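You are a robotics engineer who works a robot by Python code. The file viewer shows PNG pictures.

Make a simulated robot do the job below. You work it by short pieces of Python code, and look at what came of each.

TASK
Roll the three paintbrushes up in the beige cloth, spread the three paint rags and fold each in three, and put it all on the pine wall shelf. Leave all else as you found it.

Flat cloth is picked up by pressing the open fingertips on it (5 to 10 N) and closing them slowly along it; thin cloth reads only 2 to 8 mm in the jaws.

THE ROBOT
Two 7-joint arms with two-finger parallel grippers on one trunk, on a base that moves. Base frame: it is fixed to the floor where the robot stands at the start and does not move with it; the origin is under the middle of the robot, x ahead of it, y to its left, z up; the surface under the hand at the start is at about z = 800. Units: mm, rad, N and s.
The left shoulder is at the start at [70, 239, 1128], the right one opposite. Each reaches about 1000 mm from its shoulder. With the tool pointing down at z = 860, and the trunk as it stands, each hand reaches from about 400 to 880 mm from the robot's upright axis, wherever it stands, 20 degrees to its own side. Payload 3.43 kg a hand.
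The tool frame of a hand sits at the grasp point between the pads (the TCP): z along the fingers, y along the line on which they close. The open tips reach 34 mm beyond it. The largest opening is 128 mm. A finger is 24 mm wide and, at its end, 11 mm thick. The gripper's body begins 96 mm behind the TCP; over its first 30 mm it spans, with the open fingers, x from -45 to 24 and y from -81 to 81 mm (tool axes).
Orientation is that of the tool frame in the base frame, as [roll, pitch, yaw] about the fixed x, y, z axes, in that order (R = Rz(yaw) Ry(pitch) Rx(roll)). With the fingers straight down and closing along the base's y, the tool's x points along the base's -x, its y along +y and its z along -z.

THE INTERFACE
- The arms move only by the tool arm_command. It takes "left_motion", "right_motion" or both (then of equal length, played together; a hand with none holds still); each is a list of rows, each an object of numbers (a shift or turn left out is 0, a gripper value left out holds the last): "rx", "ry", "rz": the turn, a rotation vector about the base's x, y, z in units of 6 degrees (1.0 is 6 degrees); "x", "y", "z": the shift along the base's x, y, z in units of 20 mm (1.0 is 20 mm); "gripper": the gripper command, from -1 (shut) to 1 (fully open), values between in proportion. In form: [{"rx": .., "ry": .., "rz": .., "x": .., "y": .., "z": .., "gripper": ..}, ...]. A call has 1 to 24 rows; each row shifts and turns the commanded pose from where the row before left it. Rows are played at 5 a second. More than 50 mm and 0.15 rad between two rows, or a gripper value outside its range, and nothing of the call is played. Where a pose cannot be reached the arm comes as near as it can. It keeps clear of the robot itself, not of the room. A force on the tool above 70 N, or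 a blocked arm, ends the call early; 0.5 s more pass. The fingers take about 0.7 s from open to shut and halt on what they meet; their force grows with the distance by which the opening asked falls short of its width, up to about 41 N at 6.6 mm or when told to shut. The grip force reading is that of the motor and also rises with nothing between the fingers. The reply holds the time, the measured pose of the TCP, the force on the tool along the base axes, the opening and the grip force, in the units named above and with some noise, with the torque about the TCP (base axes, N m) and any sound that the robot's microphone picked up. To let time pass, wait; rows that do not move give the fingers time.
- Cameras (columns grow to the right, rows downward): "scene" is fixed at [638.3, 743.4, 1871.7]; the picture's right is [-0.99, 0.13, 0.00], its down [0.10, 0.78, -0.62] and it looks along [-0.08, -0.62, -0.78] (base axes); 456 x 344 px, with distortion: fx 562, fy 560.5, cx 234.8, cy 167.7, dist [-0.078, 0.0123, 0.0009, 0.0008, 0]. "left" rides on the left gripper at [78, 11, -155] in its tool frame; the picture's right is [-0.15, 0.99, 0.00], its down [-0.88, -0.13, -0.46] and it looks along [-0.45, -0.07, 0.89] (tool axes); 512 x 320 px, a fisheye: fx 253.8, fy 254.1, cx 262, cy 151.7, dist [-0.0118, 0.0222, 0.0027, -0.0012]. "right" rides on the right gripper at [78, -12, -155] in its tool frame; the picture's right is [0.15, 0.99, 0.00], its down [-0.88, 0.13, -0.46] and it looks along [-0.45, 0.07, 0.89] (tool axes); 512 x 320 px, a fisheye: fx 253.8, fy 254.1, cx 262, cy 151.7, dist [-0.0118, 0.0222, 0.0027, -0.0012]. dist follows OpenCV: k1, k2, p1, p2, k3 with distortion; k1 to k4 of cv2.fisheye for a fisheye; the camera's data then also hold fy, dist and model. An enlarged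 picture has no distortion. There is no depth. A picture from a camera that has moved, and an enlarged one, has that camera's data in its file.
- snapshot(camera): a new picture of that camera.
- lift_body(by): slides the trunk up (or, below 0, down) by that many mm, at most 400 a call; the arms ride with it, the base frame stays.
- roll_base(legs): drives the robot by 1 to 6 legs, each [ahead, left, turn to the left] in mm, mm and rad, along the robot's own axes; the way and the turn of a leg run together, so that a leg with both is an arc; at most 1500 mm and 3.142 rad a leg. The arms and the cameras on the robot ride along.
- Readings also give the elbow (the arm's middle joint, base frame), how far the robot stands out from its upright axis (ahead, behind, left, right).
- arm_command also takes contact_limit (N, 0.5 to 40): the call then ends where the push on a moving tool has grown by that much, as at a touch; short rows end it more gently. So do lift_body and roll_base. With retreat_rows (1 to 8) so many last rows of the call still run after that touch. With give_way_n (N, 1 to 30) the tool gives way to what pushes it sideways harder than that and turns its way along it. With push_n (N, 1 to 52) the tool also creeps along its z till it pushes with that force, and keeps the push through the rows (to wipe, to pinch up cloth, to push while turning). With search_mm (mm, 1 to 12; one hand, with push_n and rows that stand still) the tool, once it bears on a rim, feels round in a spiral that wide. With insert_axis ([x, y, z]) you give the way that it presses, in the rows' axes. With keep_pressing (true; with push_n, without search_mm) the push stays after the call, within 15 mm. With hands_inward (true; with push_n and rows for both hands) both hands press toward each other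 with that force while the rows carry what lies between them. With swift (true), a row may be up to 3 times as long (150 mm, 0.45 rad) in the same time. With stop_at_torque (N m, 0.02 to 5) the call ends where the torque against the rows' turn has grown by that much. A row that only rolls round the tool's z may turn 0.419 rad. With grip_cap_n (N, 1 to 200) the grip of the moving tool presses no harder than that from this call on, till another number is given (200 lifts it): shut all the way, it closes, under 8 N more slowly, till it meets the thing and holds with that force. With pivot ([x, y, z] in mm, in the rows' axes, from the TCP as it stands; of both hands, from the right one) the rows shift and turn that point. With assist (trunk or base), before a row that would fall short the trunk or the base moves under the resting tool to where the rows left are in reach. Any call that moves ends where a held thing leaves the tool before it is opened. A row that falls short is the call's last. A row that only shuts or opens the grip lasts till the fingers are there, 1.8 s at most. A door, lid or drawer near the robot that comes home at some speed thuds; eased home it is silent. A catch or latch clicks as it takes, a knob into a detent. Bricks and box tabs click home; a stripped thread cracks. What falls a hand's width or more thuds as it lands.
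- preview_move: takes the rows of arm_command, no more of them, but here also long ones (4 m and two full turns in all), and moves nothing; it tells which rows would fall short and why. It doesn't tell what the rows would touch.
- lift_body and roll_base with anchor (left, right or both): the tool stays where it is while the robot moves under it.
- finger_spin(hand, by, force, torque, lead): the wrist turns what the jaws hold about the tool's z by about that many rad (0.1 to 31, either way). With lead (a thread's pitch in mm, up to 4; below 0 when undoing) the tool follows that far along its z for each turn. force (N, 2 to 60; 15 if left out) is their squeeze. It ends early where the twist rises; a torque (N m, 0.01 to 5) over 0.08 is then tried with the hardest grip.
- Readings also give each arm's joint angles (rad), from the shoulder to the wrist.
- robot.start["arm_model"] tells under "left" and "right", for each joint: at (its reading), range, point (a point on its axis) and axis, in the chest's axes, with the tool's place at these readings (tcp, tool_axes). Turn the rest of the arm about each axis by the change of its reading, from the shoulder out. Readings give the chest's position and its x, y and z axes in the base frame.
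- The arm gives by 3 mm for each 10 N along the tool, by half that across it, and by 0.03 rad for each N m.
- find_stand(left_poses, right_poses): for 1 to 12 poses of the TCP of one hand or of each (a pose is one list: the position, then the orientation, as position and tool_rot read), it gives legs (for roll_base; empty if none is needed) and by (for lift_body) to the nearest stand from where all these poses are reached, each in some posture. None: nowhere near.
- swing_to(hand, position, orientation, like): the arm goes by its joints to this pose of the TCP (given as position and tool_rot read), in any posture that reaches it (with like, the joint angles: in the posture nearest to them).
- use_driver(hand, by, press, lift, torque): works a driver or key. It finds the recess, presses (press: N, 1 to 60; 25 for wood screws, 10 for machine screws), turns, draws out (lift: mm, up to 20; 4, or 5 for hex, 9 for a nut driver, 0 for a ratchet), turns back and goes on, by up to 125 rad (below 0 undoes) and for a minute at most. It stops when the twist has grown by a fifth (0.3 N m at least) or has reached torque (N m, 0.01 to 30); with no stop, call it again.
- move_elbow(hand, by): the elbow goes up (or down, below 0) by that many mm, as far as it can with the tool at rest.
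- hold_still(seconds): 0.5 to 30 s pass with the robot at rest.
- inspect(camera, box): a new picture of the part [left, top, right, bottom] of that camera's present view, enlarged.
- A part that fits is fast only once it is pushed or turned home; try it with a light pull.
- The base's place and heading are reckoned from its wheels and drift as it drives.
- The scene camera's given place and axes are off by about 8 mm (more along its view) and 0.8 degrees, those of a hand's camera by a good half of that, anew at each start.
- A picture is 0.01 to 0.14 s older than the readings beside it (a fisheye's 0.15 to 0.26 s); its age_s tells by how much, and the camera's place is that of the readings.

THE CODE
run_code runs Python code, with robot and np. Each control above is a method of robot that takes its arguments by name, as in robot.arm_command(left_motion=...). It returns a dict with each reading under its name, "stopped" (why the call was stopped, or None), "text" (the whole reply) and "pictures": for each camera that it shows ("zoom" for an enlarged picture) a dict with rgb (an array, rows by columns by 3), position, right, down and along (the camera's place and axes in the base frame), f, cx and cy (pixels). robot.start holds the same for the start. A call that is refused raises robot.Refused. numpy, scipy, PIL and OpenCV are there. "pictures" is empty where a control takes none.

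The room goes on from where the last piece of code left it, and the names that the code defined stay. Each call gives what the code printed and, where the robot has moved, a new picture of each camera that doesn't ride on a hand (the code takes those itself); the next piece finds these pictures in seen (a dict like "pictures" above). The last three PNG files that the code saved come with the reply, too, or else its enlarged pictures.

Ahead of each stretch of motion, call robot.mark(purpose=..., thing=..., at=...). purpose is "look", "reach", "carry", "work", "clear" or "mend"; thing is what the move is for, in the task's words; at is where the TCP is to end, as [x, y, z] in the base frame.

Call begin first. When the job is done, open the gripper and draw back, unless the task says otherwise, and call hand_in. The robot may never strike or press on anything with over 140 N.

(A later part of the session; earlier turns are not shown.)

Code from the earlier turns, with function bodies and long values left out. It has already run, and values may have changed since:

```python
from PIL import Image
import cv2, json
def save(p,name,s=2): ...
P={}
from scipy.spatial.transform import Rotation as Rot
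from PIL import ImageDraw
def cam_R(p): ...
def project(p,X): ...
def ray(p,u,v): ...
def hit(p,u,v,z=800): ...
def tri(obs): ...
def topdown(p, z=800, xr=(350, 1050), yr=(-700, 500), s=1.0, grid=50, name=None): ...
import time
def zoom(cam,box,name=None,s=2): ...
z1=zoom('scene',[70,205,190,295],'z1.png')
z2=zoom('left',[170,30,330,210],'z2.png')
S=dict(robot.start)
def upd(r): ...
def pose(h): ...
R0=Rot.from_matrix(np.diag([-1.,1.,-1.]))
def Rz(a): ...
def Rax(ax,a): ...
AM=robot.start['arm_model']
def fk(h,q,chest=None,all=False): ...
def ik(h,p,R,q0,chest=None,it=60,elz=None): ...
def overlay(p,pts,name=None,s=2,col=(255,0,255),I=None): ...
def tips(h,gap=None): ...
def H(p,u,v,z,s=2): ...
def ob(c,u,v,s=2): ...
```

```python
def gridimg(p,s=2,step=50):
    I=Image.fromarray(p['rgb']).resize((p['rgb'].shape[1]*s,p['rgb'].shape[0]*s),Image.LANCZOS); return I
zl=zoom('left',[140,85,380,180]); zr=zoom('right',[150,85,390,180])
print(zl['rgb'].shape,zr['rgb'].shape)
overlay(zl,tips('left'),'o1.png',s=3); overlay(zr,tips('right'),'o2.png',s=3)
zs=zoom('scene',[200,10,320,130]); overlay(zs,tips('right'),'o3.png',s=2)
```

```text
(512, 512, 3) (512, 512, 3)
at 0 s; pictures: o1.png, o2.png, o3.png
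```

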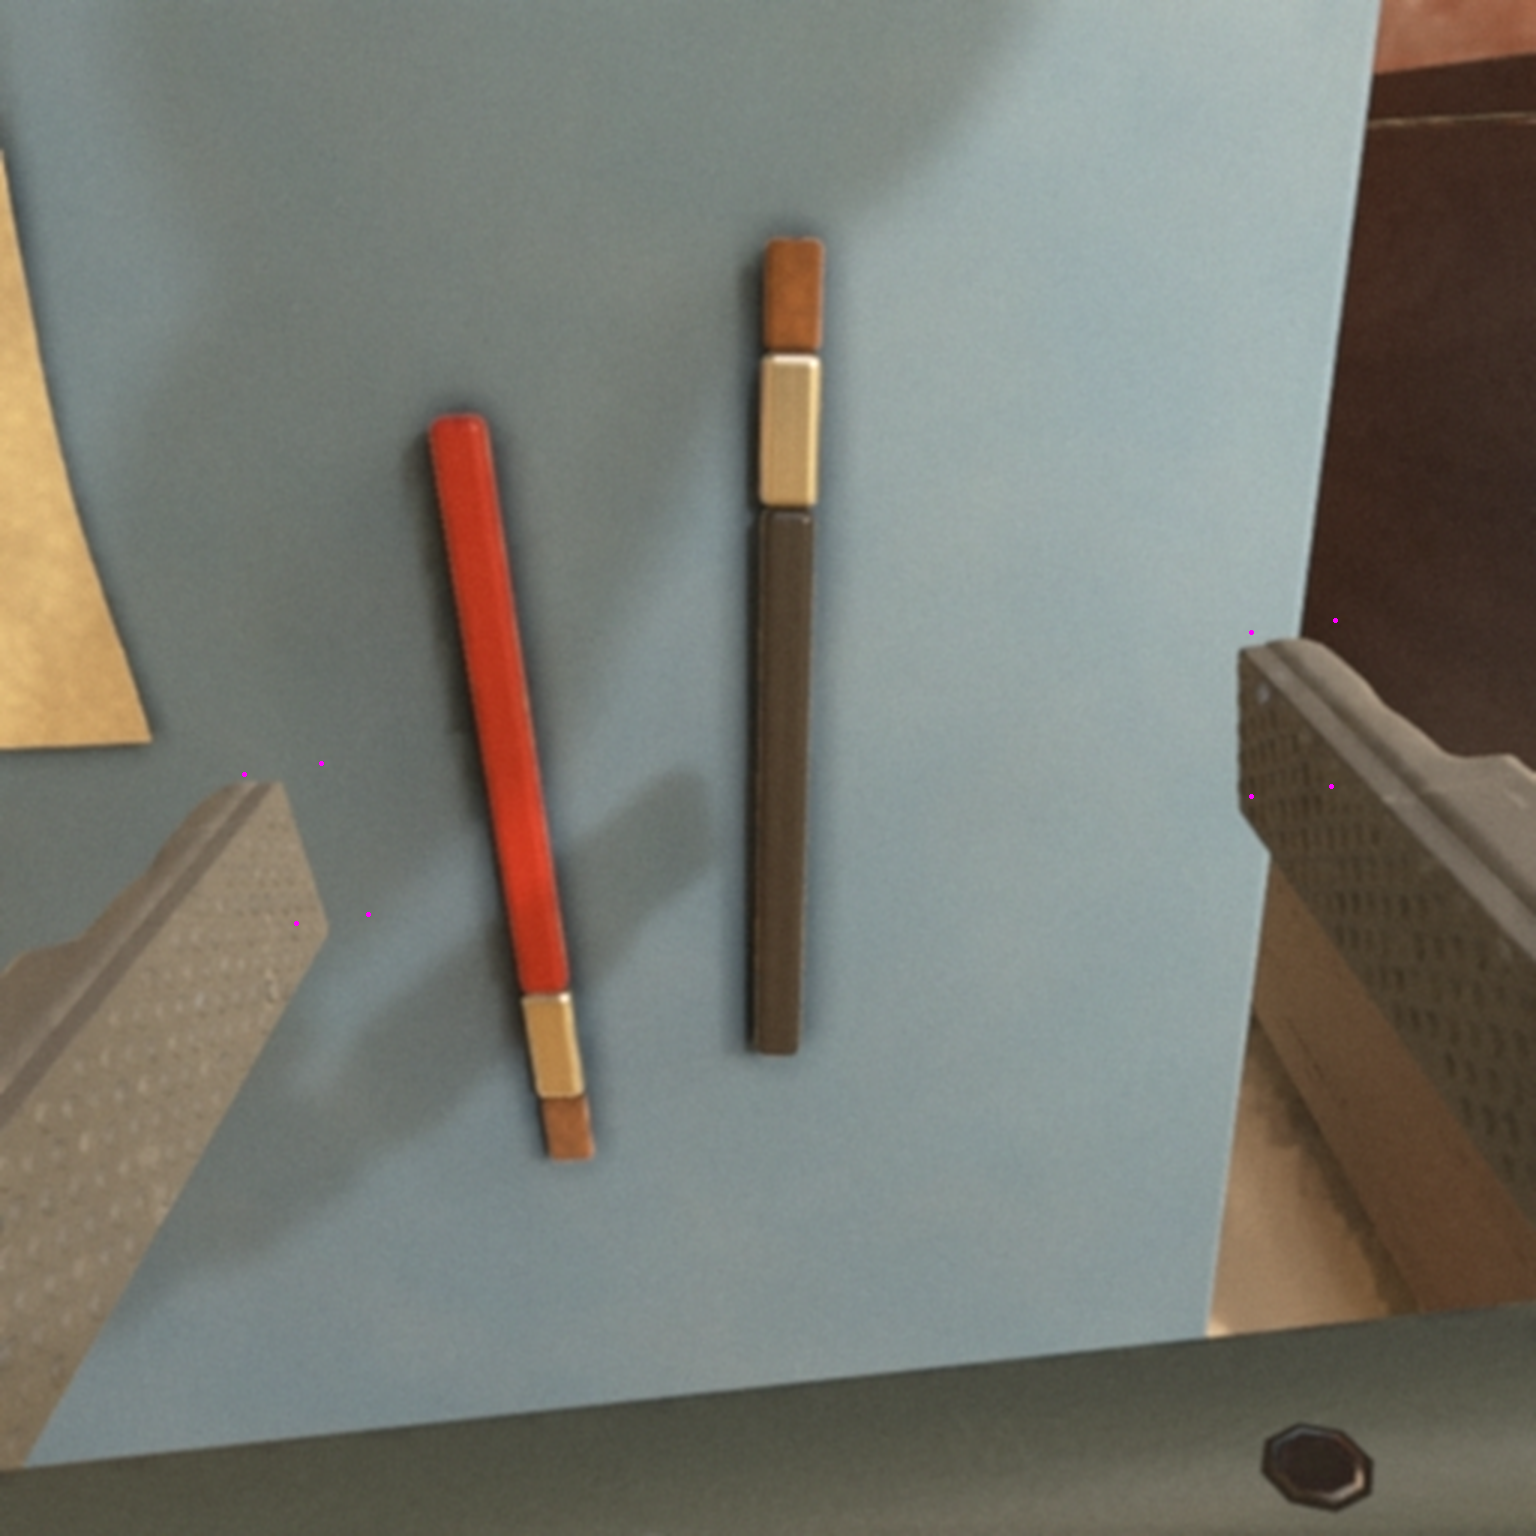

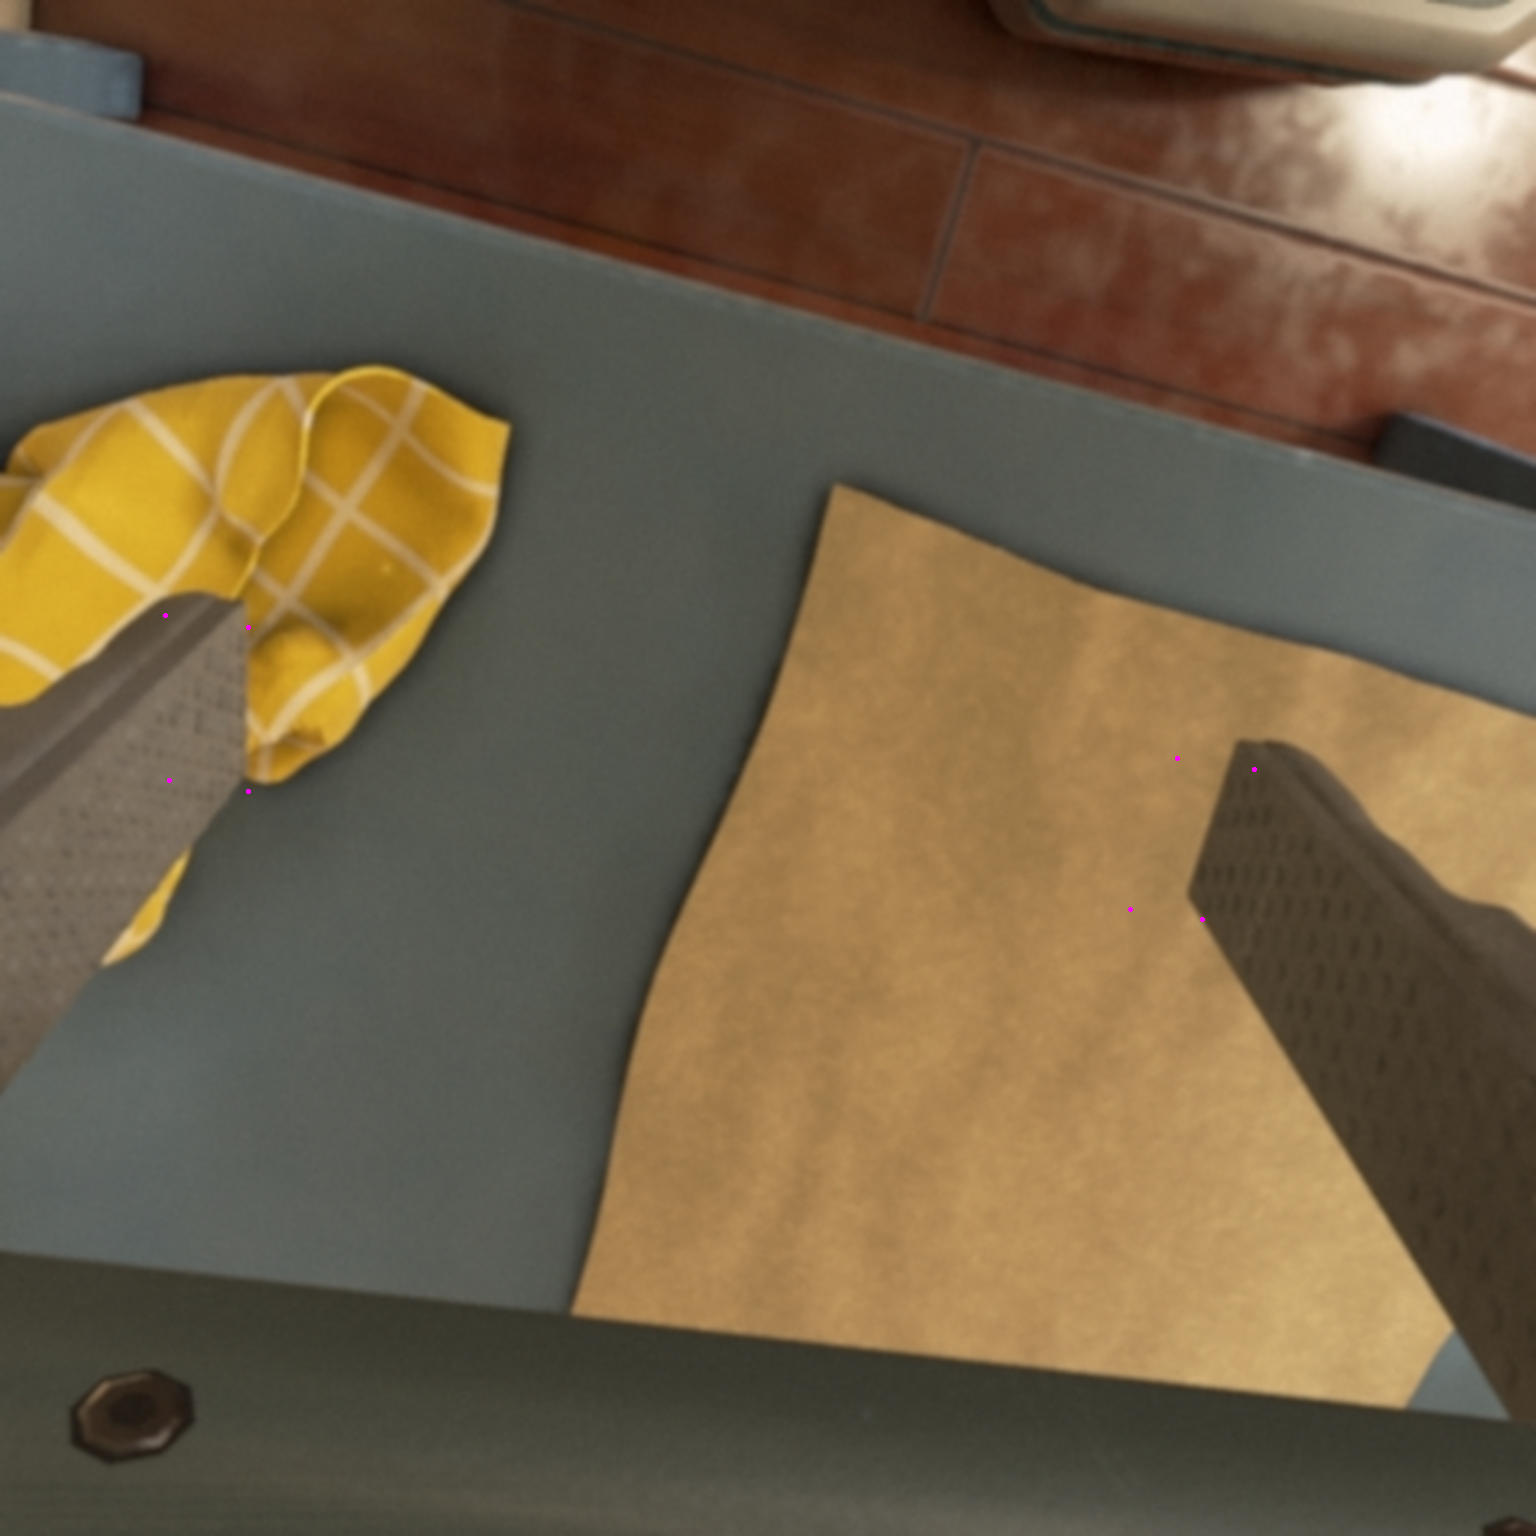

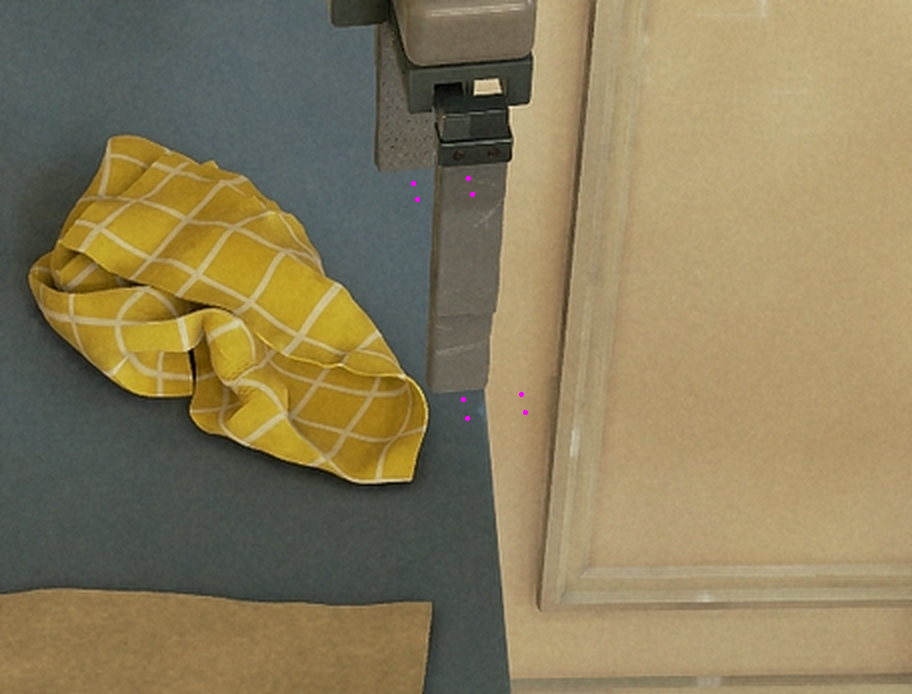

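```python
from scipy.optimize import least_squares
CAL={c:np.zeros(6) for c in['scene','left','right']}
def corr(p,cam,c=None):
    c=CAL[cam] if c is None else c
    q=dict(p); R=cam_R(p)
    Rb=p.get('Rb',R)   # axes of the unzoomed camera
    q['position']=p['position']+Rb@c[:3]
    R2=Rot.from_rotvec(Rb@c[3:]).as_matrix()@R
    q['right'],q['down'],q['along']=R2[:,0],R2[:,1],R2[:,2]
    return q
print(np.allclose(cam_R(zl),cam_R(P['left']),atol=2e-3), np.allclose(cam_R(zs),cam_R(P['scene']),atol=2e-3))
def px(u,v,s): return np.array([(u+.5)/s-.5,(v+.5)/s-.5])
pl0=pose('left'); pr0=pose('right')
TIP=[] # cam, pic, pose, gap, sx, sy, outer, uv
for cam,pic,ps,L in [('left',zl,pl0,[(1,-1,279,782),(-1,-1,329,930),(1,1,1241,651),(-1,1,1241,813)]),('right',zr,pr0,[(1,-1,243,603),(-1,-1,246,778),(1,1,1238,742),(-1,1,1188,893)])]:
    for sx,sy,u,v in L: TIP.append((cam,pic,ps,127.9,sx,sy,0,px(u,v,3),1.5))
TIP+= [('scene',zs,pr0,127.9,-1,-1,0,px(379,169,2),2),('scene',zs,pr0,127.9,-1,1,1,px(428,390,2),3),('scene',zs,pr0,127.9,1,1,1,px(487,388,2),3),
       ('scene',z1,pl0,127.9,-1,1,1,px(513,404,2),3),('scene',z1,pl0,127.9,1,1,1,px(614,395,2),3)]
PT={'cNR':(1.5,1,[('scene',zs,px(432,602,2),1),('right',zr,px(836,484,3),1)]),
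 'yc':(3,3,[('scene',zs,px(412,481,2),1),('right',zr,px(511,425,3),1)]),
 'r0':(8,2,[('scene',z1,px(735,214,2),2),('left',z2,px(299,288,2),2)]),
 'r1':(8,2,[('scene',z1,px(231,232,2),2),('left',z2,px(377,796,2),2)]),
 'd0':(8,2,[('scene',z1,px(759,436,2),2),('left',z2,px(594,229,2),2)]),
 'd1':(8,2,[('scene',z1,px(127,420,2),2),('left',z2,px(582,848,2),2)]),
 'g0':(6,2,[('scene',P['scene'],px(501,585,2),1),('right',P['right'],px(976,344,2),1)]),
 'tc':(0,1,[('scene',P['scene'],px(570,629,2),1),('right',P['right'],px(1019,299,2),1)])}
ZT=[800,10]
def BA():
    names=list(PT)
    x0=np.r_[np.zeros(18),ZT[0],0,34,np.concatenate([hit(PT[n][2][0][1],*PT[n][2][0][2],800) for n in names])]
    def res(x):
        C=dict(scene=x[:6],left=x[6:12],right=x[12:18]); r=[]
        for c in C:
            k=1 if c=='scene' else .6
            r+=list(C[c][:3]/np.array([5,5,9])/k)+list(C[c][3:]/(0.009*k))
        r+=[(x[18]-ZT[0])/ZT[1],x[19]/2,(x[20]-33)/1.5]
        for cam,pic,(t,R),g,sx,sy,o,uv,sg in TIP:
            X=t+R.apply([sx*12,sy*(g/2+x[19]+o*9),x[20]])
            r+=list((project(corr(pic,cam,C[cam]),X)-uv)/sg)
        for i,n in enumerate(names):
            X=x[21+3*i:24+3*i]
            if PT[n][0] is not None: r.append((X[2]-x[18]-PT[n][0])/PT[n][1])
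            for cam,pic,uv,sg in PT[n][2]: r+=list((project(corr(pic,cam,C[cam]),X)-uv)/sg)
        return np.array(r)
    s=least_squares(res,x0,x_scale='jac',loss='soft_l1'); x=s.x
    CAL.update(scene=x[:6],left=x[6:12],right=x[12:18])
    print('cost',s.cost,len(s.fun),'ztab,gap,ztip',x[18:21].round(1))
    for c in CAL: print(c,CAL[c][:3].round(1),np.degrees(CAL[c][3:]).round(2))
    for i,n in enumerate(names): print(n,x[21+3*i:24+3*i].round(1))
    return s
s=BA(); print(s.fun.round(1))
```

```text
True True
cost 8.00917953836206 87 ztab,gap,ztip [800.8   1.6  32.5]
scene [ 1.7 -0.8 16.9] [-0.32  0.66  0.07]
left [ 2.7 -1.8  0.3] [ 0.02  0.25 -0.07]
right [-1.7  1.6  7. ] [-0.2  -0.59  0.28]
cNR [ 434.6 -257.2  802.7]
yc [ 431.5 -335.6  803.2]
r0 [686.7  75.4 808.6]
r1 [831.2  62.8 808.9]
d0 [684.  148.9 808.5]
d1 [859.2 120.2 808.2]
g0 [526.3 238.6 806.9]
tc [464.4 292.5 800.8]
[ 0.3 -0.2  1.9 -0.6  1.3  0.1  0.9 -0.6  0.1  0.1  0.8 -0.2 -0.6  0.5
  1.3 -0.7 -1.9  0.9  0.1  0.8 -0.3  0.1 -0.1 -0.   0.6 -0.2 -0.5 -0.1
  0.   0.2  0.2 -0.1 -0.5  0.2 -0.7 -0.2  1.  -0.6  0.1  0.   0.4  0.
 -0.1  0.   0.2 -0.2 -0.2  0.3  0.1  0.4 -0.3  0.  -0.2  0.1 -0.1  0.
  0.  -0.1 -0.3 -0.3  0.2 -0.2  0.1 -0.1 -0.1  0.  -0.2 -0.2  0.2 -0.2
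  0.1  0.2 -0.3  0.2 -0.2  0.2  0.2  0.   0.2  0.  -0.1  0.2  0.   0.3
  0.  -0.3  0.3]
at 0 s; pictures: none, as the robot has not moved
```

```python
from scipy.interpolate import PchipInterpolator
from scipy.spatial.transform import Slerp
def G(mm): return float(np.clip(2*mm/128-1,-1,1))
GR={'left':128.,'right':128.}
def plan(W,v=36,w=0.13,n=None,ease=True,start=None):
    # W: {hand:[(pos,R,grip mm or None),...]} same number of waypoints for both hands
    hs=list(W); K=len(W[hs[0]]); full={}
    for h in hs:
        p,R=pose(h) if start is None else start[h][:2]
        L=[(p,R,GR[h] if start is None else start[h][2])]
        for wp in W[h]:
            L.append((L[-1][0] if wp[0] is None else np.array(wp[0],float),L[-1][1] if wp[1] is None else wp[1],L[-1][2] if len(wp)<3 or wp[2] is None else wp[2]))
        full[h]=L
    seg=[max(max(np.linalg.norm(full[h][k+1][0]-full[h][k][0])/v,(full[h][k+1][1]*full[h][k][1].inv()).magnitude()/w,0.3) for h in hs) for k in range(K)]
    T=np.r_[0,np.cumsum(seg)]
    N=n or int(np.ceil(T[-1]+(1.5 if ease else 0)))
    while True:
        wt=np.ones(N)
        if ease and N>=4: wt[0]=wt[-1]=0.45; wt[1]=min(wt[1],.85); wt[-2]=min(wt[-2],.85)
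        t=np.r_[0,np.cumsum(wt)/wt.sum()*T[-1]]; t[-1]=T[-1]; t=np.clip(t,0,T[-1])
        out={}; ok=True; traj={}
        for h in hs:
            L=full[h]; ps=PchipInterpolator(T,np.array([a[0] for a in L]))(t)
            Rs=Slerp(T,Rot.concatenate([a[1] for a in L]))(t); gs=np.interp(t,T,[a[2] for a in L]); rows=[]
            for i in range(N):
                d=ps[i+1]-ps[i]; rv=(Rs[i+1]*Rs[i].inv()).as_rotvec()
                if np.linalg.norm(d)>49 or np.linalg.norm(rv)>0.148: ok=False
                rv=np.degrees(rv)/6
                rows.append(dict(x=float(d[0]/20),y=float(d[1]/20),z=float(d[2]/20),rx=float(rv[0]),ry=float(rv[1]),rz=float(rv[2]),gripper=G(gs[i+1])))
            out[h]=rows; traj[h]=(ps,Rs,gs)
        if ok: return out,traj
        N+=1
def brief(r,hs=('left','right')):
    print('t',r.get('clock'),'stopped:',r['stopped'])
    for h in hs:
        p,R=pose(h); print(' ',h,'uvz',toT(p).round(1),'zaxisT',(RT.inv().apply(R.apply([0,0,1]))).round(2),'F',S[h+'_wrist_force'],'gap',S[h+'_finger_gap'],S[h+'_finger_force'],'q',np.round(S[h+'_joint angles'],2).tolist(),'elb',toT(S[h+'_elbow']).round(0))
    ex=[l for l in r['text'].split('\n') if not any(l.startswith(k) for k in ['left_','right_','clock','trunk travel','robot x','stands out','chest '])]
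    if ex: print('  ',' | '.join(ex))
def send(rows,quiet=False,**kw):
    hs=list(rows); N=len(rows[hs[0]]); nch=int(np.ceil(N/24)); ix=np.linspace(0,N,nch+1).round().astype(int)
    for a,b in zip(ix[:-1],ix[1:]):
        r=upd(robot.arm_command(**{h+'_motion':rows[h][a:b] for h in hs},**kw))
        for h in hs:
            gl=[x['gripper'] for x in rows[h][a:b] if 'gripper' in x]
            if gl: GR[h]=(gl[-1]+1)*64
        if r['stopped']: break
    if not quiet: brief(r,hs)
    return r
def go(W,v=36,w=0.13,n=None,ease=True,quiet=False,**kw):
    rows,traj=plan(W,v,w,n,ease); return send(rows,quiet,**kw)
def prev(W,v=36,w=0.13):
    rows,traj=plan(W,v*1.3,w*1.1,ease=False)
    if len(list(rows.values())[0])>24: print('too long for preview'); return
    r=robot.preview_move(**{h+'_motion':rows[h] for h in rows}); print(r['text']); return r
def grip(gd,n=1,**kw):
    rows={h:[dict(gripper=G(x)) for x in np.linspace(GR[h],gd[h],n+1)[1:]] for h in gd}
    return send(rows,**kw)
def snap(cam):
    p=robot.snapshot(camera=cam)['pictures'][cam]; q=corr(p,cam); q['raw']=p; return q
def zoomc(cam,box,name=None,s=2):
    p=robot.inspect(camera=cam,box=[int(round(b)) for b in box])['pictures']['zoom']; q=corr(p,cam); q['raw']=p
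    if name: save(q,name,s)
    return q
Pc={c:corr(P[c],c) for c in P}
a=H(Pc['right'],1019,299,800.8); b=H(Pc['right'],46,46,800.8); print(a,b,np.degrees(np.arctan2(-(a-b)[0],(a-b)[1])))
a=H(Pc['scene'],570,629,800.8); b=H(Pc['scene'],2,636,800.8); print(a,b,np.degrees(np.arctan2((b-a)[1],(b-a)[0])))
HEAD=-6.2; RT=Rz(HEAD)
def toT(p): return RT.inv().apply(np.array(p,float))
def T_(u,v,z): return RT.apply([u,v,z])
def mark(purpose,thing,at): robot.mark(purpose=purpose,thing=thing,at=[float(x) for x in at])
Rg=Rz(-7)*R0
mark('reach','red and dark paintbrushes',[772,101,836])
r=go({'left':[([738,122,925],Rz(-4)*R0,118),([770,102,880],Rg,112)]})
L1=snap('left'); L1z=zoomc('left',[140,20,380,240]); overlay(L1z,tips('left'),'o1.png')
```

```text
[463.61678728 293.2374753  800.8       ] [ 346.17734684 -747.24501616  800.8       ] -6.439730231125958
[465.07790196 292.39050204 800.8       ] [1030.47140042  228.15698737  800.8       ] -6.4814983122569645
t 2.2 stopped: None
  left uvz [753.8 184.8 880.8] zaxisT [ 0.  0. -1.] F [-0.1, 0.0, 0.5] gap 112.1 0.1 q [1.56, 0.23, -1.56, 0.98, 1.55, -1.57, 0.62] elb [ 458.  359. 1122.]
   left joints allow a turn about the tool's z of: [3.491, -2.269]
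at 2 s; pictures: scene, o1.png
```

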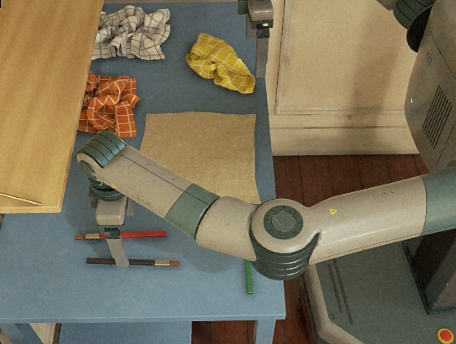

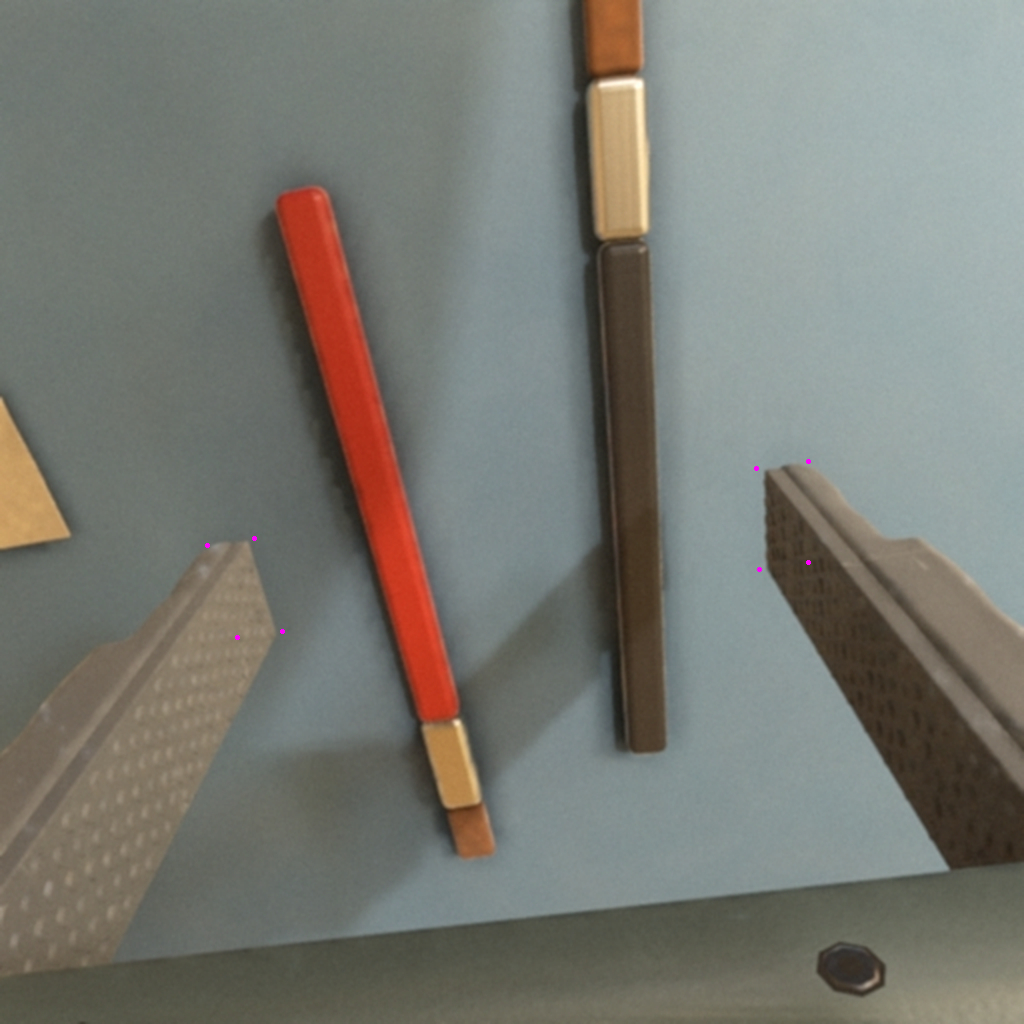

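```python
HEAD=-6.45; RT=Rz(HEAD)
PT['r0'][2].append(('left',L1z['raw'],px(301,189,2),2)); PT['r1'][2].append(('left',L1z['raw'],px(440,719,2),2))
PT['d0'][2].append(('left',L1z['raw'],px(615,77,2),2)); PT['d1'][2].append(('left',L1z['raw'],px(647,750,2),2))
PT['cFL']=(1.5,1,[('left',L1z['raw'],px(70,537,2),1),('left',zl,px(152,741,3),1)])
s=BA()
ZTAB=801
def td(p,z=None,ur=(380,1000),vr=(-760,380),s=1.0,grid=50,name=None,pts=None):
    z=ZTAB+2 if z is None else z
    us=np.arange(ur[1],ur[0],-1/s); vs=np.arange(vr[1],vr[0],-1/s)
    U,V=np.meshgrid(us,vs,indexing='ij')
    X=RT.apply(np.stack([U,V,np.full_like(U,z)],-1).reshape(-1,3)).reshape(U.shape+(3,))
    uv=project(p,X).astype(np.float32)
    I=Image.fromarray(cv2.remap(p['rgb'],uv[...,0],uv[...,1],cv2.INTER_CUBIC))
    D=ImageDraw.Draw(I,'RGBA')
    if grid:
        for x in range(int(np.ceil(ur[0]/grid)*grid),int(ur[1])+1,grid):
            r=(ur[1]-x)*s; D.line([(0,r),(I.width,r)],fill=(255,255,255,45 if x%100 else 80)); D.text((2,r+1),str(x),fill=(0,255,255,255))
        for y in range(int(np.ceil(vr[0]/grid)*grid),int(vr[1])+1,grid):
            c=(vr[1]-y)*s; D.line([(c,0),(c,I.height)],fill=(255,255,255,45 if y%100 else 80)); D.text((c+2,2),str(y),fill=(0,255,255,255))
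    if pts is not None:
        for q in pts:
            c=(vr[1]-q[1])*s; r=(ur[1]-q[0])*s; D.ellipse([c-3,r-3,c+3,r+3],fill=(255,0,255,255))
    if name: I.save(name)
    return I
def boxfor(cam_p,ur,vr,zr=(800,830),m=2):
    X=[T_(u,v,z) for u in ur for v in vr for z in zr]; uv=project(cam_p,np.array(X)); h,w=cam_p['rgb'].shape[:2]
    return [max(0,uv[:,0].min()-m),max(0,uv[:,1].min()-m),min(w,uv[:,0].max()+m),min(h,uv[:,1].max()+m)]
SC=snap('scene')
def sview(ur,vr,name='s.png',z=None,s=2.0,zr=(800,830),grid=50,rawname=None,pts=None):
    q=zoomc('scene',boxfor(SC,ur,vr,zr),rawname); td(q,z,ur,vr,s,grid,name,pts); return q
td(SC,name='td.png')
q=sview((420,800),(-260,140),'s1.png')
q=sview((650,950),(-720,-120),'s2.png',rawname='s3.png',s=1.6)
```

```text
cost 8.525897587528316 100 ztab,gap,ztip [801.7   1.5  32.5]
scene [ 0.7 -0.7 17.6] [-0.3   0.71  0.01]
left [ 2.3 -1.5  0.8] [ 0.1   0.35 -0.05]
right [-2.1  1.5  7.4] [-0.21 -0.48  0.3 ]
cNR [ 434.6 -256.9  803.4]
yc [ 431.5 -335.1  803.9]
r0 [686.3  76.1 809.7]
r1 [830.5  63.5 809.7]
d0 [683.6 149.3 809.6]
d1 [858.4 120.7 808.9]
g0 [526.  238.6 807.7]
tc [464.2 292.5 801.7]
cFL [750.4 -18.2 803.2]
at 2 s; pictures: s1.png, s3.png, s2.png
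```

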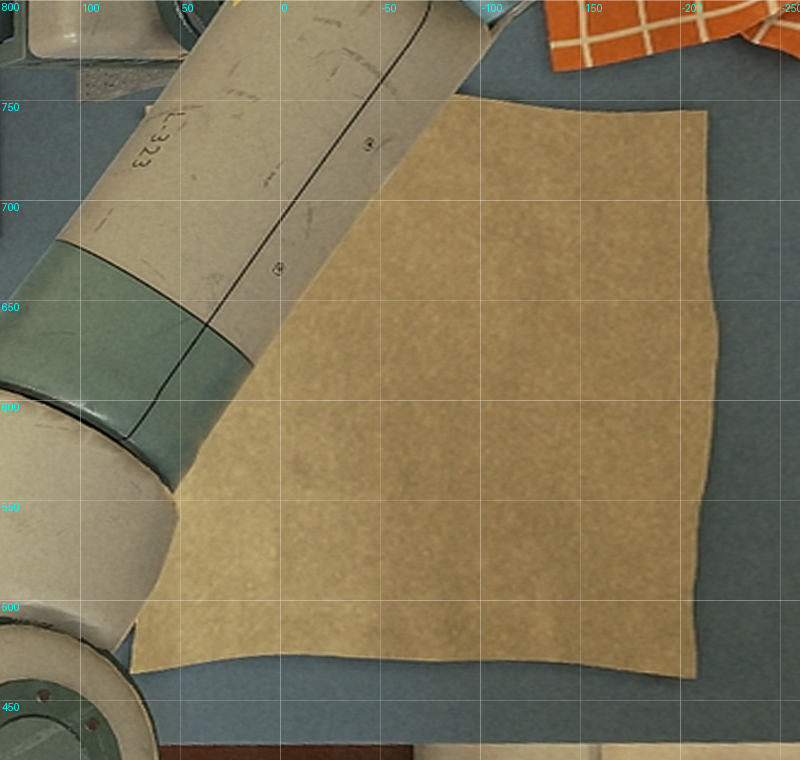

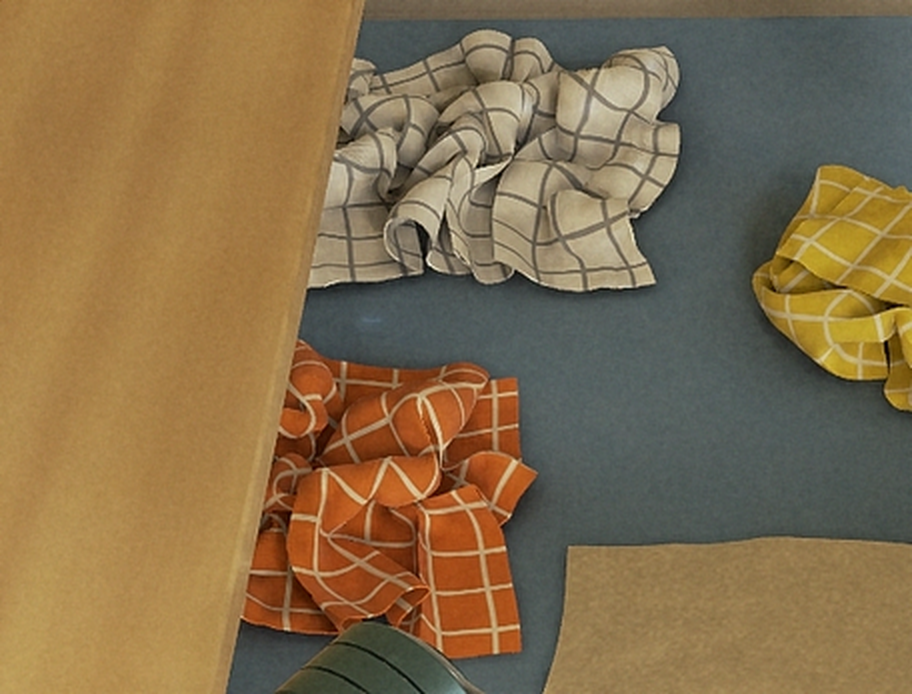

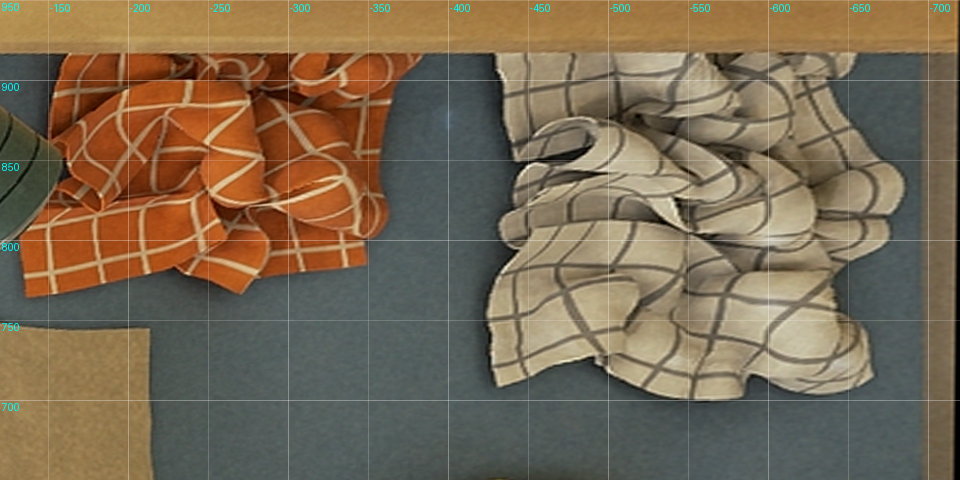

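```python
r=go({'left':[([772,102.5,846],Rg,100)]},v=20)
r=go({'left':[([772,102.5,830],Rg,100)]},v=4,ease=False,contact_limit=4)
print(pose('left')[0])
```

```text
t 3.7 stopped: None
  left uvz [755.1 188.6 846.5] zaxisT [ 0. -0. -1.] F [0.3, 0.2, 0.6] gap 99.1 0.1 q [1.53, 0.23, -1.61, 0.96, 1.57, -1.5, 0.61] elb [ 457.  359. 1106.]
   left joints allow a turn about the tool's z of: [3.491, -2.269]
t 5.5 stopped: stopped in row 5 (left hand): the force on the tool changed by as much as was asked; the commanded pose now lies on the row's line, as far along as the tool got
  left uvz [755.8 189.5 834.3] zaxisT [-0.01 -0.   -1.  ] F [-0.6, -0.1, 1.1] gap 99.1 0.1 q [1.52, 0.22, -1.61, 0.93, 1.56, -1.5, 0.59] elb [ 457.  355. 1098.]
   left joints allow a turn about the tool's z of: [3.491, -2.443] | stopped in row 5 (left hand): the force on the tool changed by as much as was asked; the commanded pose now lies on the row's line, as far along as the tool got
[772.3 103.4 834.3]
at 5 s; pictures: scene
```

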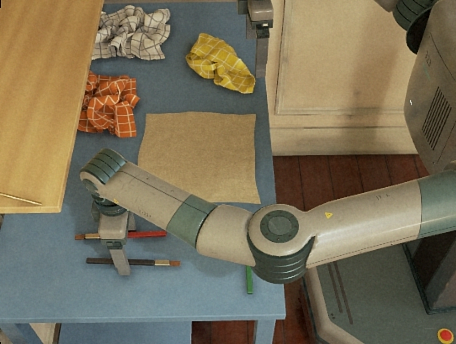

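```python
ZTAB=800.5
t0=time.time()
rows={'left':[dict(z=0.04,gripper=G(85))]+[dict(gripper=G(g)) for g in (70,55,42,32,24,14,14)]}
r=send(rows,grip_cap_n=20)
print(time.time()-t0)
L2z=zoomc('left',[160,20,360,220],'o1.png')
```

```text
t 14.5 stopped: None
  left uvz [755.1 189.3 835. ] zaxisT [-0.  0. -1.] F [0.1, -0.1, 0.2] gap 26.3 18.3 q [1.52, 0.22, -1.6, 0.94, 1.55, -1.5, 0.6] elb [ 457.  356. 1098.]
   left joints allow a turn about the tool's z of: [3.491, -2.443]
7.626824378967285
at 15 s; pictures: scene, o1.png
```

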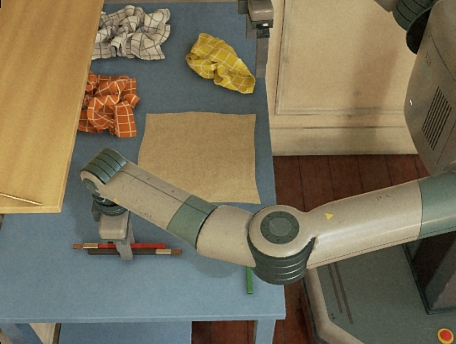

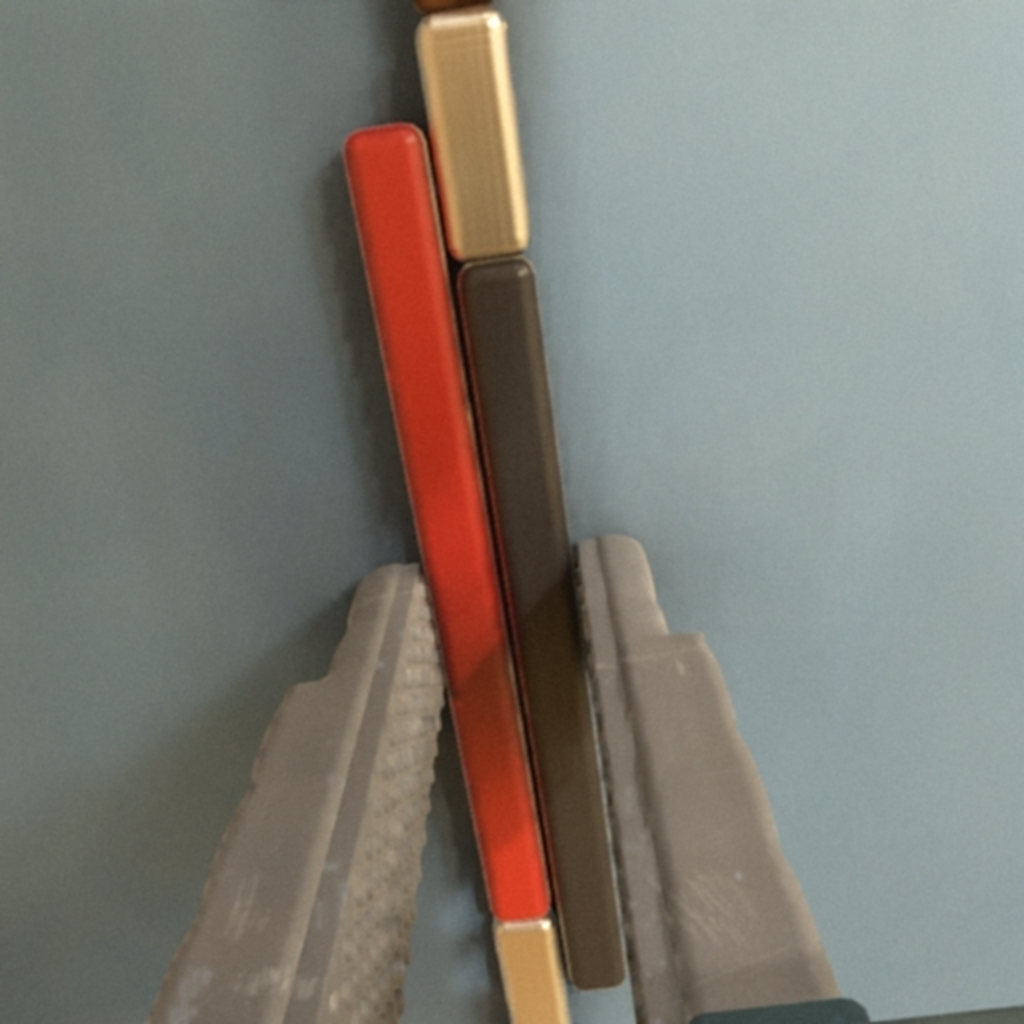

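```python
RL=RT*Rz(-90)*R0; RR=RT*Rz(90)*R0; RN=RT*R0
W={'left':[(T_(750,180,865),RT*Rz(-4)*R0),(T_(690,30,880),RT*Rz(-62)*R0),(T_(657,-69,852),RL)]}
prev(W)
mark('carry','red and dark paintbrushes',T_(657,-69,837))
r=go(W)
r=go({'left':[(T_(657,-69,833),RL)]},v=4.5,ease=False,contact_limit=3)
L3=snap('left'); save(L3,'o1.png')
```

```text
every row is in reach
t 19.9 stopped: None
  left uvz [656.9 -69.6 851.7] zaxisT [ 0.  0. -1.] F [0.5, 0.1, -0.1] gap 26.3 18.8 q [1.53, -0.1, -1.6, 1.11, 1.54, -1.53, -0.46] elb [ 471.  217. 1105.]
   left joints allow a turn about the tool's z of: [2.443, -3.491]
t 21.8 stopped: stopped in row 5 (left hand): the force on the tool changed by as much as was asked; the commanded pose now lies on the row's line, as far along as the tool got
  left uvz [656.7 -68.4 835.5] zaxisT [-0. -0. -1.] F [-0.2, -0.3, 1.8] gap 26.3 18.3 q [1.5, -0.1, -1.6, 1.11, 1.52, -1.51, -0.48] elb [ 470.  218. 1094.]
   left joints allow a turn about the tool's z of: [2.443, -3.491] | stopped in row 5 (left hand): the force on the tool changed by as much as was asked; the commanded pose now lies on the row's line, as far along as the tool got
at 22 s; pictures: scene, o1.png
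```

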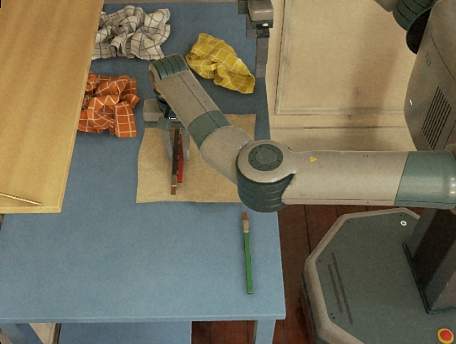

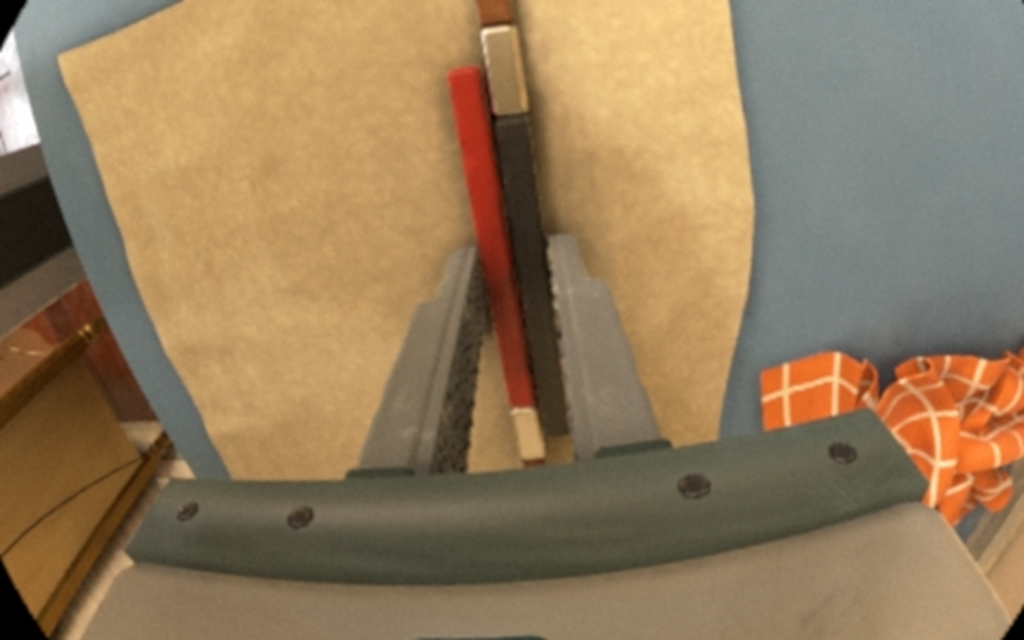

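```python
q=sview((440,580),(60,330),'s1.png',z=807,s=4,grid=20)
```

```text
at 22 s; pictures: s1.png
```

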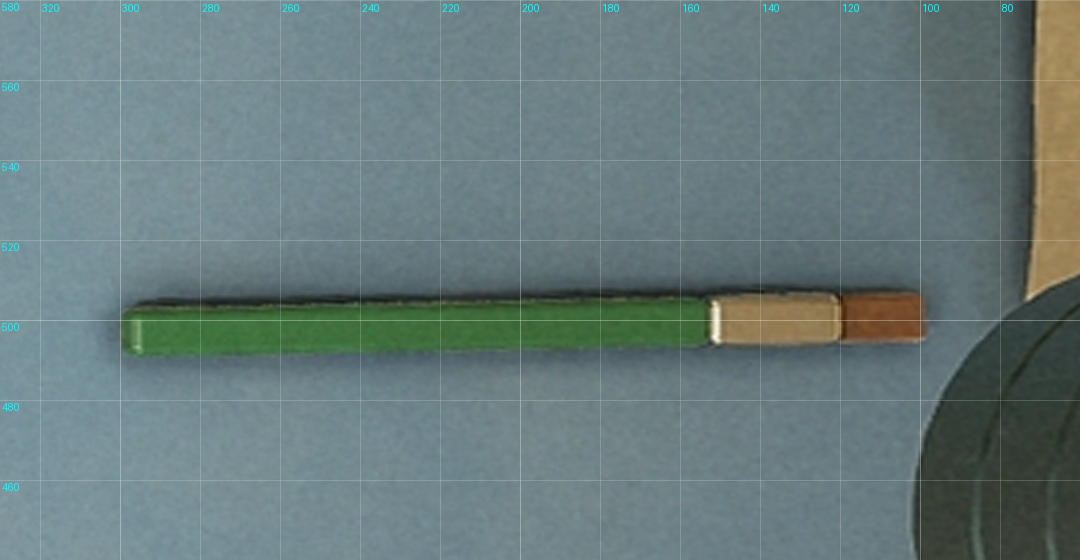

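```python
Rg2=RT*Rz(-88.9)*R0
mark('clear','red and dark paintbrushes',T_(655,-66,865))
rows={'left':[dict(z=0.05,gripper=G(40)),dict(z=0.03,gripper=G(40))]}
r=send(rows,quiet=True,grip_cap_n=200)
mark('reach','green paintbrush',T_(499,196,835))
r=go({'left':[(T_(653,-64,868),RL,42),(T_(570,80,885),RL,45),(T_(502,192,862),Rg2,45),(T_(499,196,835.3),Rg2,45)]},v=32)
r=grip({'left':0},grip_cap_n=20)
L4=snap('left'); save(L4,'o1.png')
q=sview((600,780),(-240,100),'s1.png',z=808,s=3,grid=20)
```

```text
t 25.7 stopped: None
  left uvz [498.9 196.4 836. ] zaxisT [-0.01 -0.   -1.  ] F [0.2, 0.1, 0.5] gap 43.4 0.0 q [1.49, 0.64, -1.6, 2.05, 1.48, -1.53, -0.25] elb [ 377.  514. 1091.]
   left joints allow a turn about the tool's z of: [2.618, -3.316]
t 27.7 stopped: None
  left uvz [498.8 196.1 835.7] zaxisT [-0.01 -0.   -1.  ] F [0.1, 0.2, 0.5] gap 12.7 19.3 q [1.49, 0.64, -1.6, 2.05, 1.48, -1.53, -0.24] elb [ 378.  513. 1091.]
   left joints allow a turn about the tool's z of: [2.618, -3.316]
at 28 s; pictures: scene, o1.png, s1.png
```

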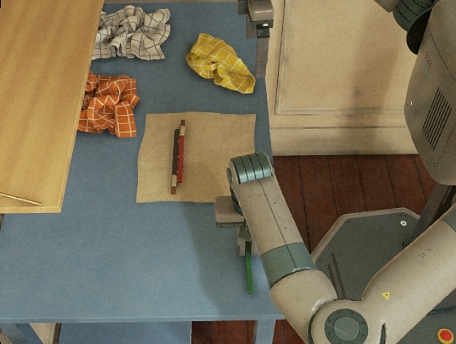

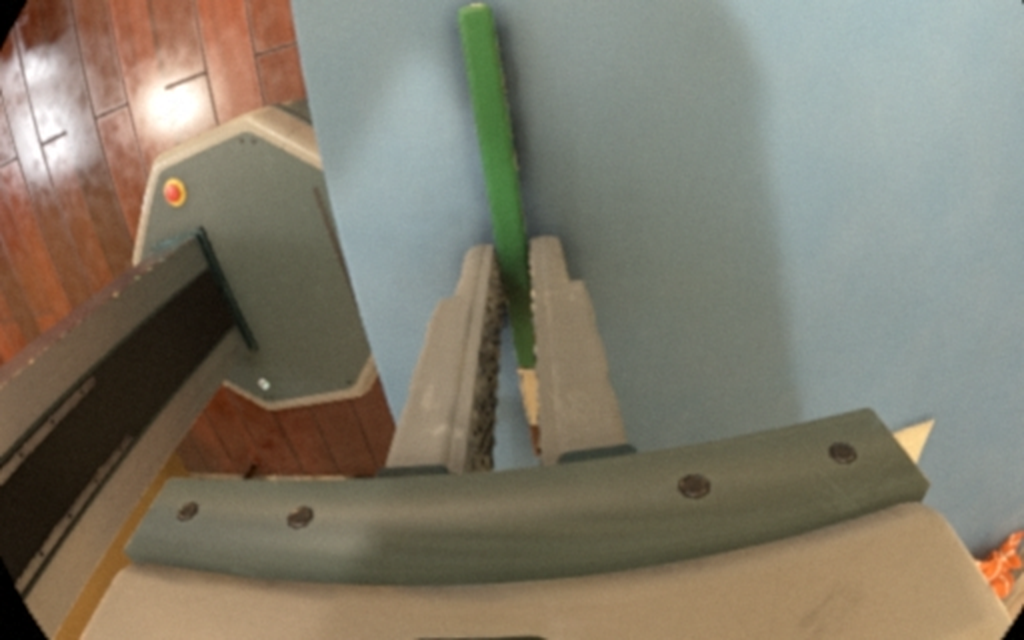

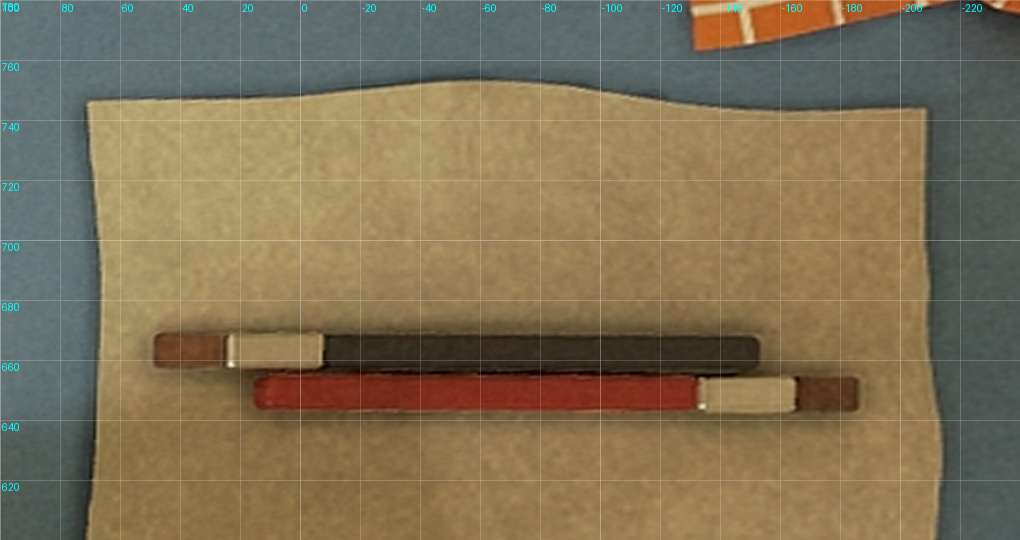

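```python
mark('carry','green paintbrush',T_(656,-72,844))
r=go({'left':[(T_(503,188,865),Rg2),(T_(590,40,885),RL),(T_(656,-71,856),RL)]},v=34)
r=go({'left':[(T_(656,-72,840),RL)]},v=4,ease=False,contact_limit=3)
L4=snap('left'); save(L4,'o1.png')
```

```text
t 30.6 stopped: None
  left uvz [655.8 -70.7 855.8] zaxisT [ 0.  0. -1.] F [0.1, 0.6, 0.3] gap 12.7 19.5 q [1.53, -0.1, -1.58, 1.12, 1.53, -1.55, -0.47] elb [ 471.  217. 1103.]
   left joints allow a turn about the tool's z of: [2.443, -3.491]
t 32.1 stopped: stopped in row 4 (left hand): the force on the tool changed by as much as was asked; the commanded pose now lies on the row's line, as far along as the tool got
  left uvz [656.8 -72.4 844.9] zaxisT [ 0. -0. -1.] F [-0.5, -0.1, 1.3] gap 12.7 18.8 q [1.51, -0.11, -1.58, 1.1, 1.52, -1.54, -0.48] elb [ 471.  214. 1096.]
   left joints allow a turn about the tool's z of: [2.443, -3.491] | stopped in row 4 (left hand): the force on the tool changed by as much as was asked; the commanded pose now lies on the row's line, as far along as the tool got
at 32 s; pictures: scene, o1.png
```

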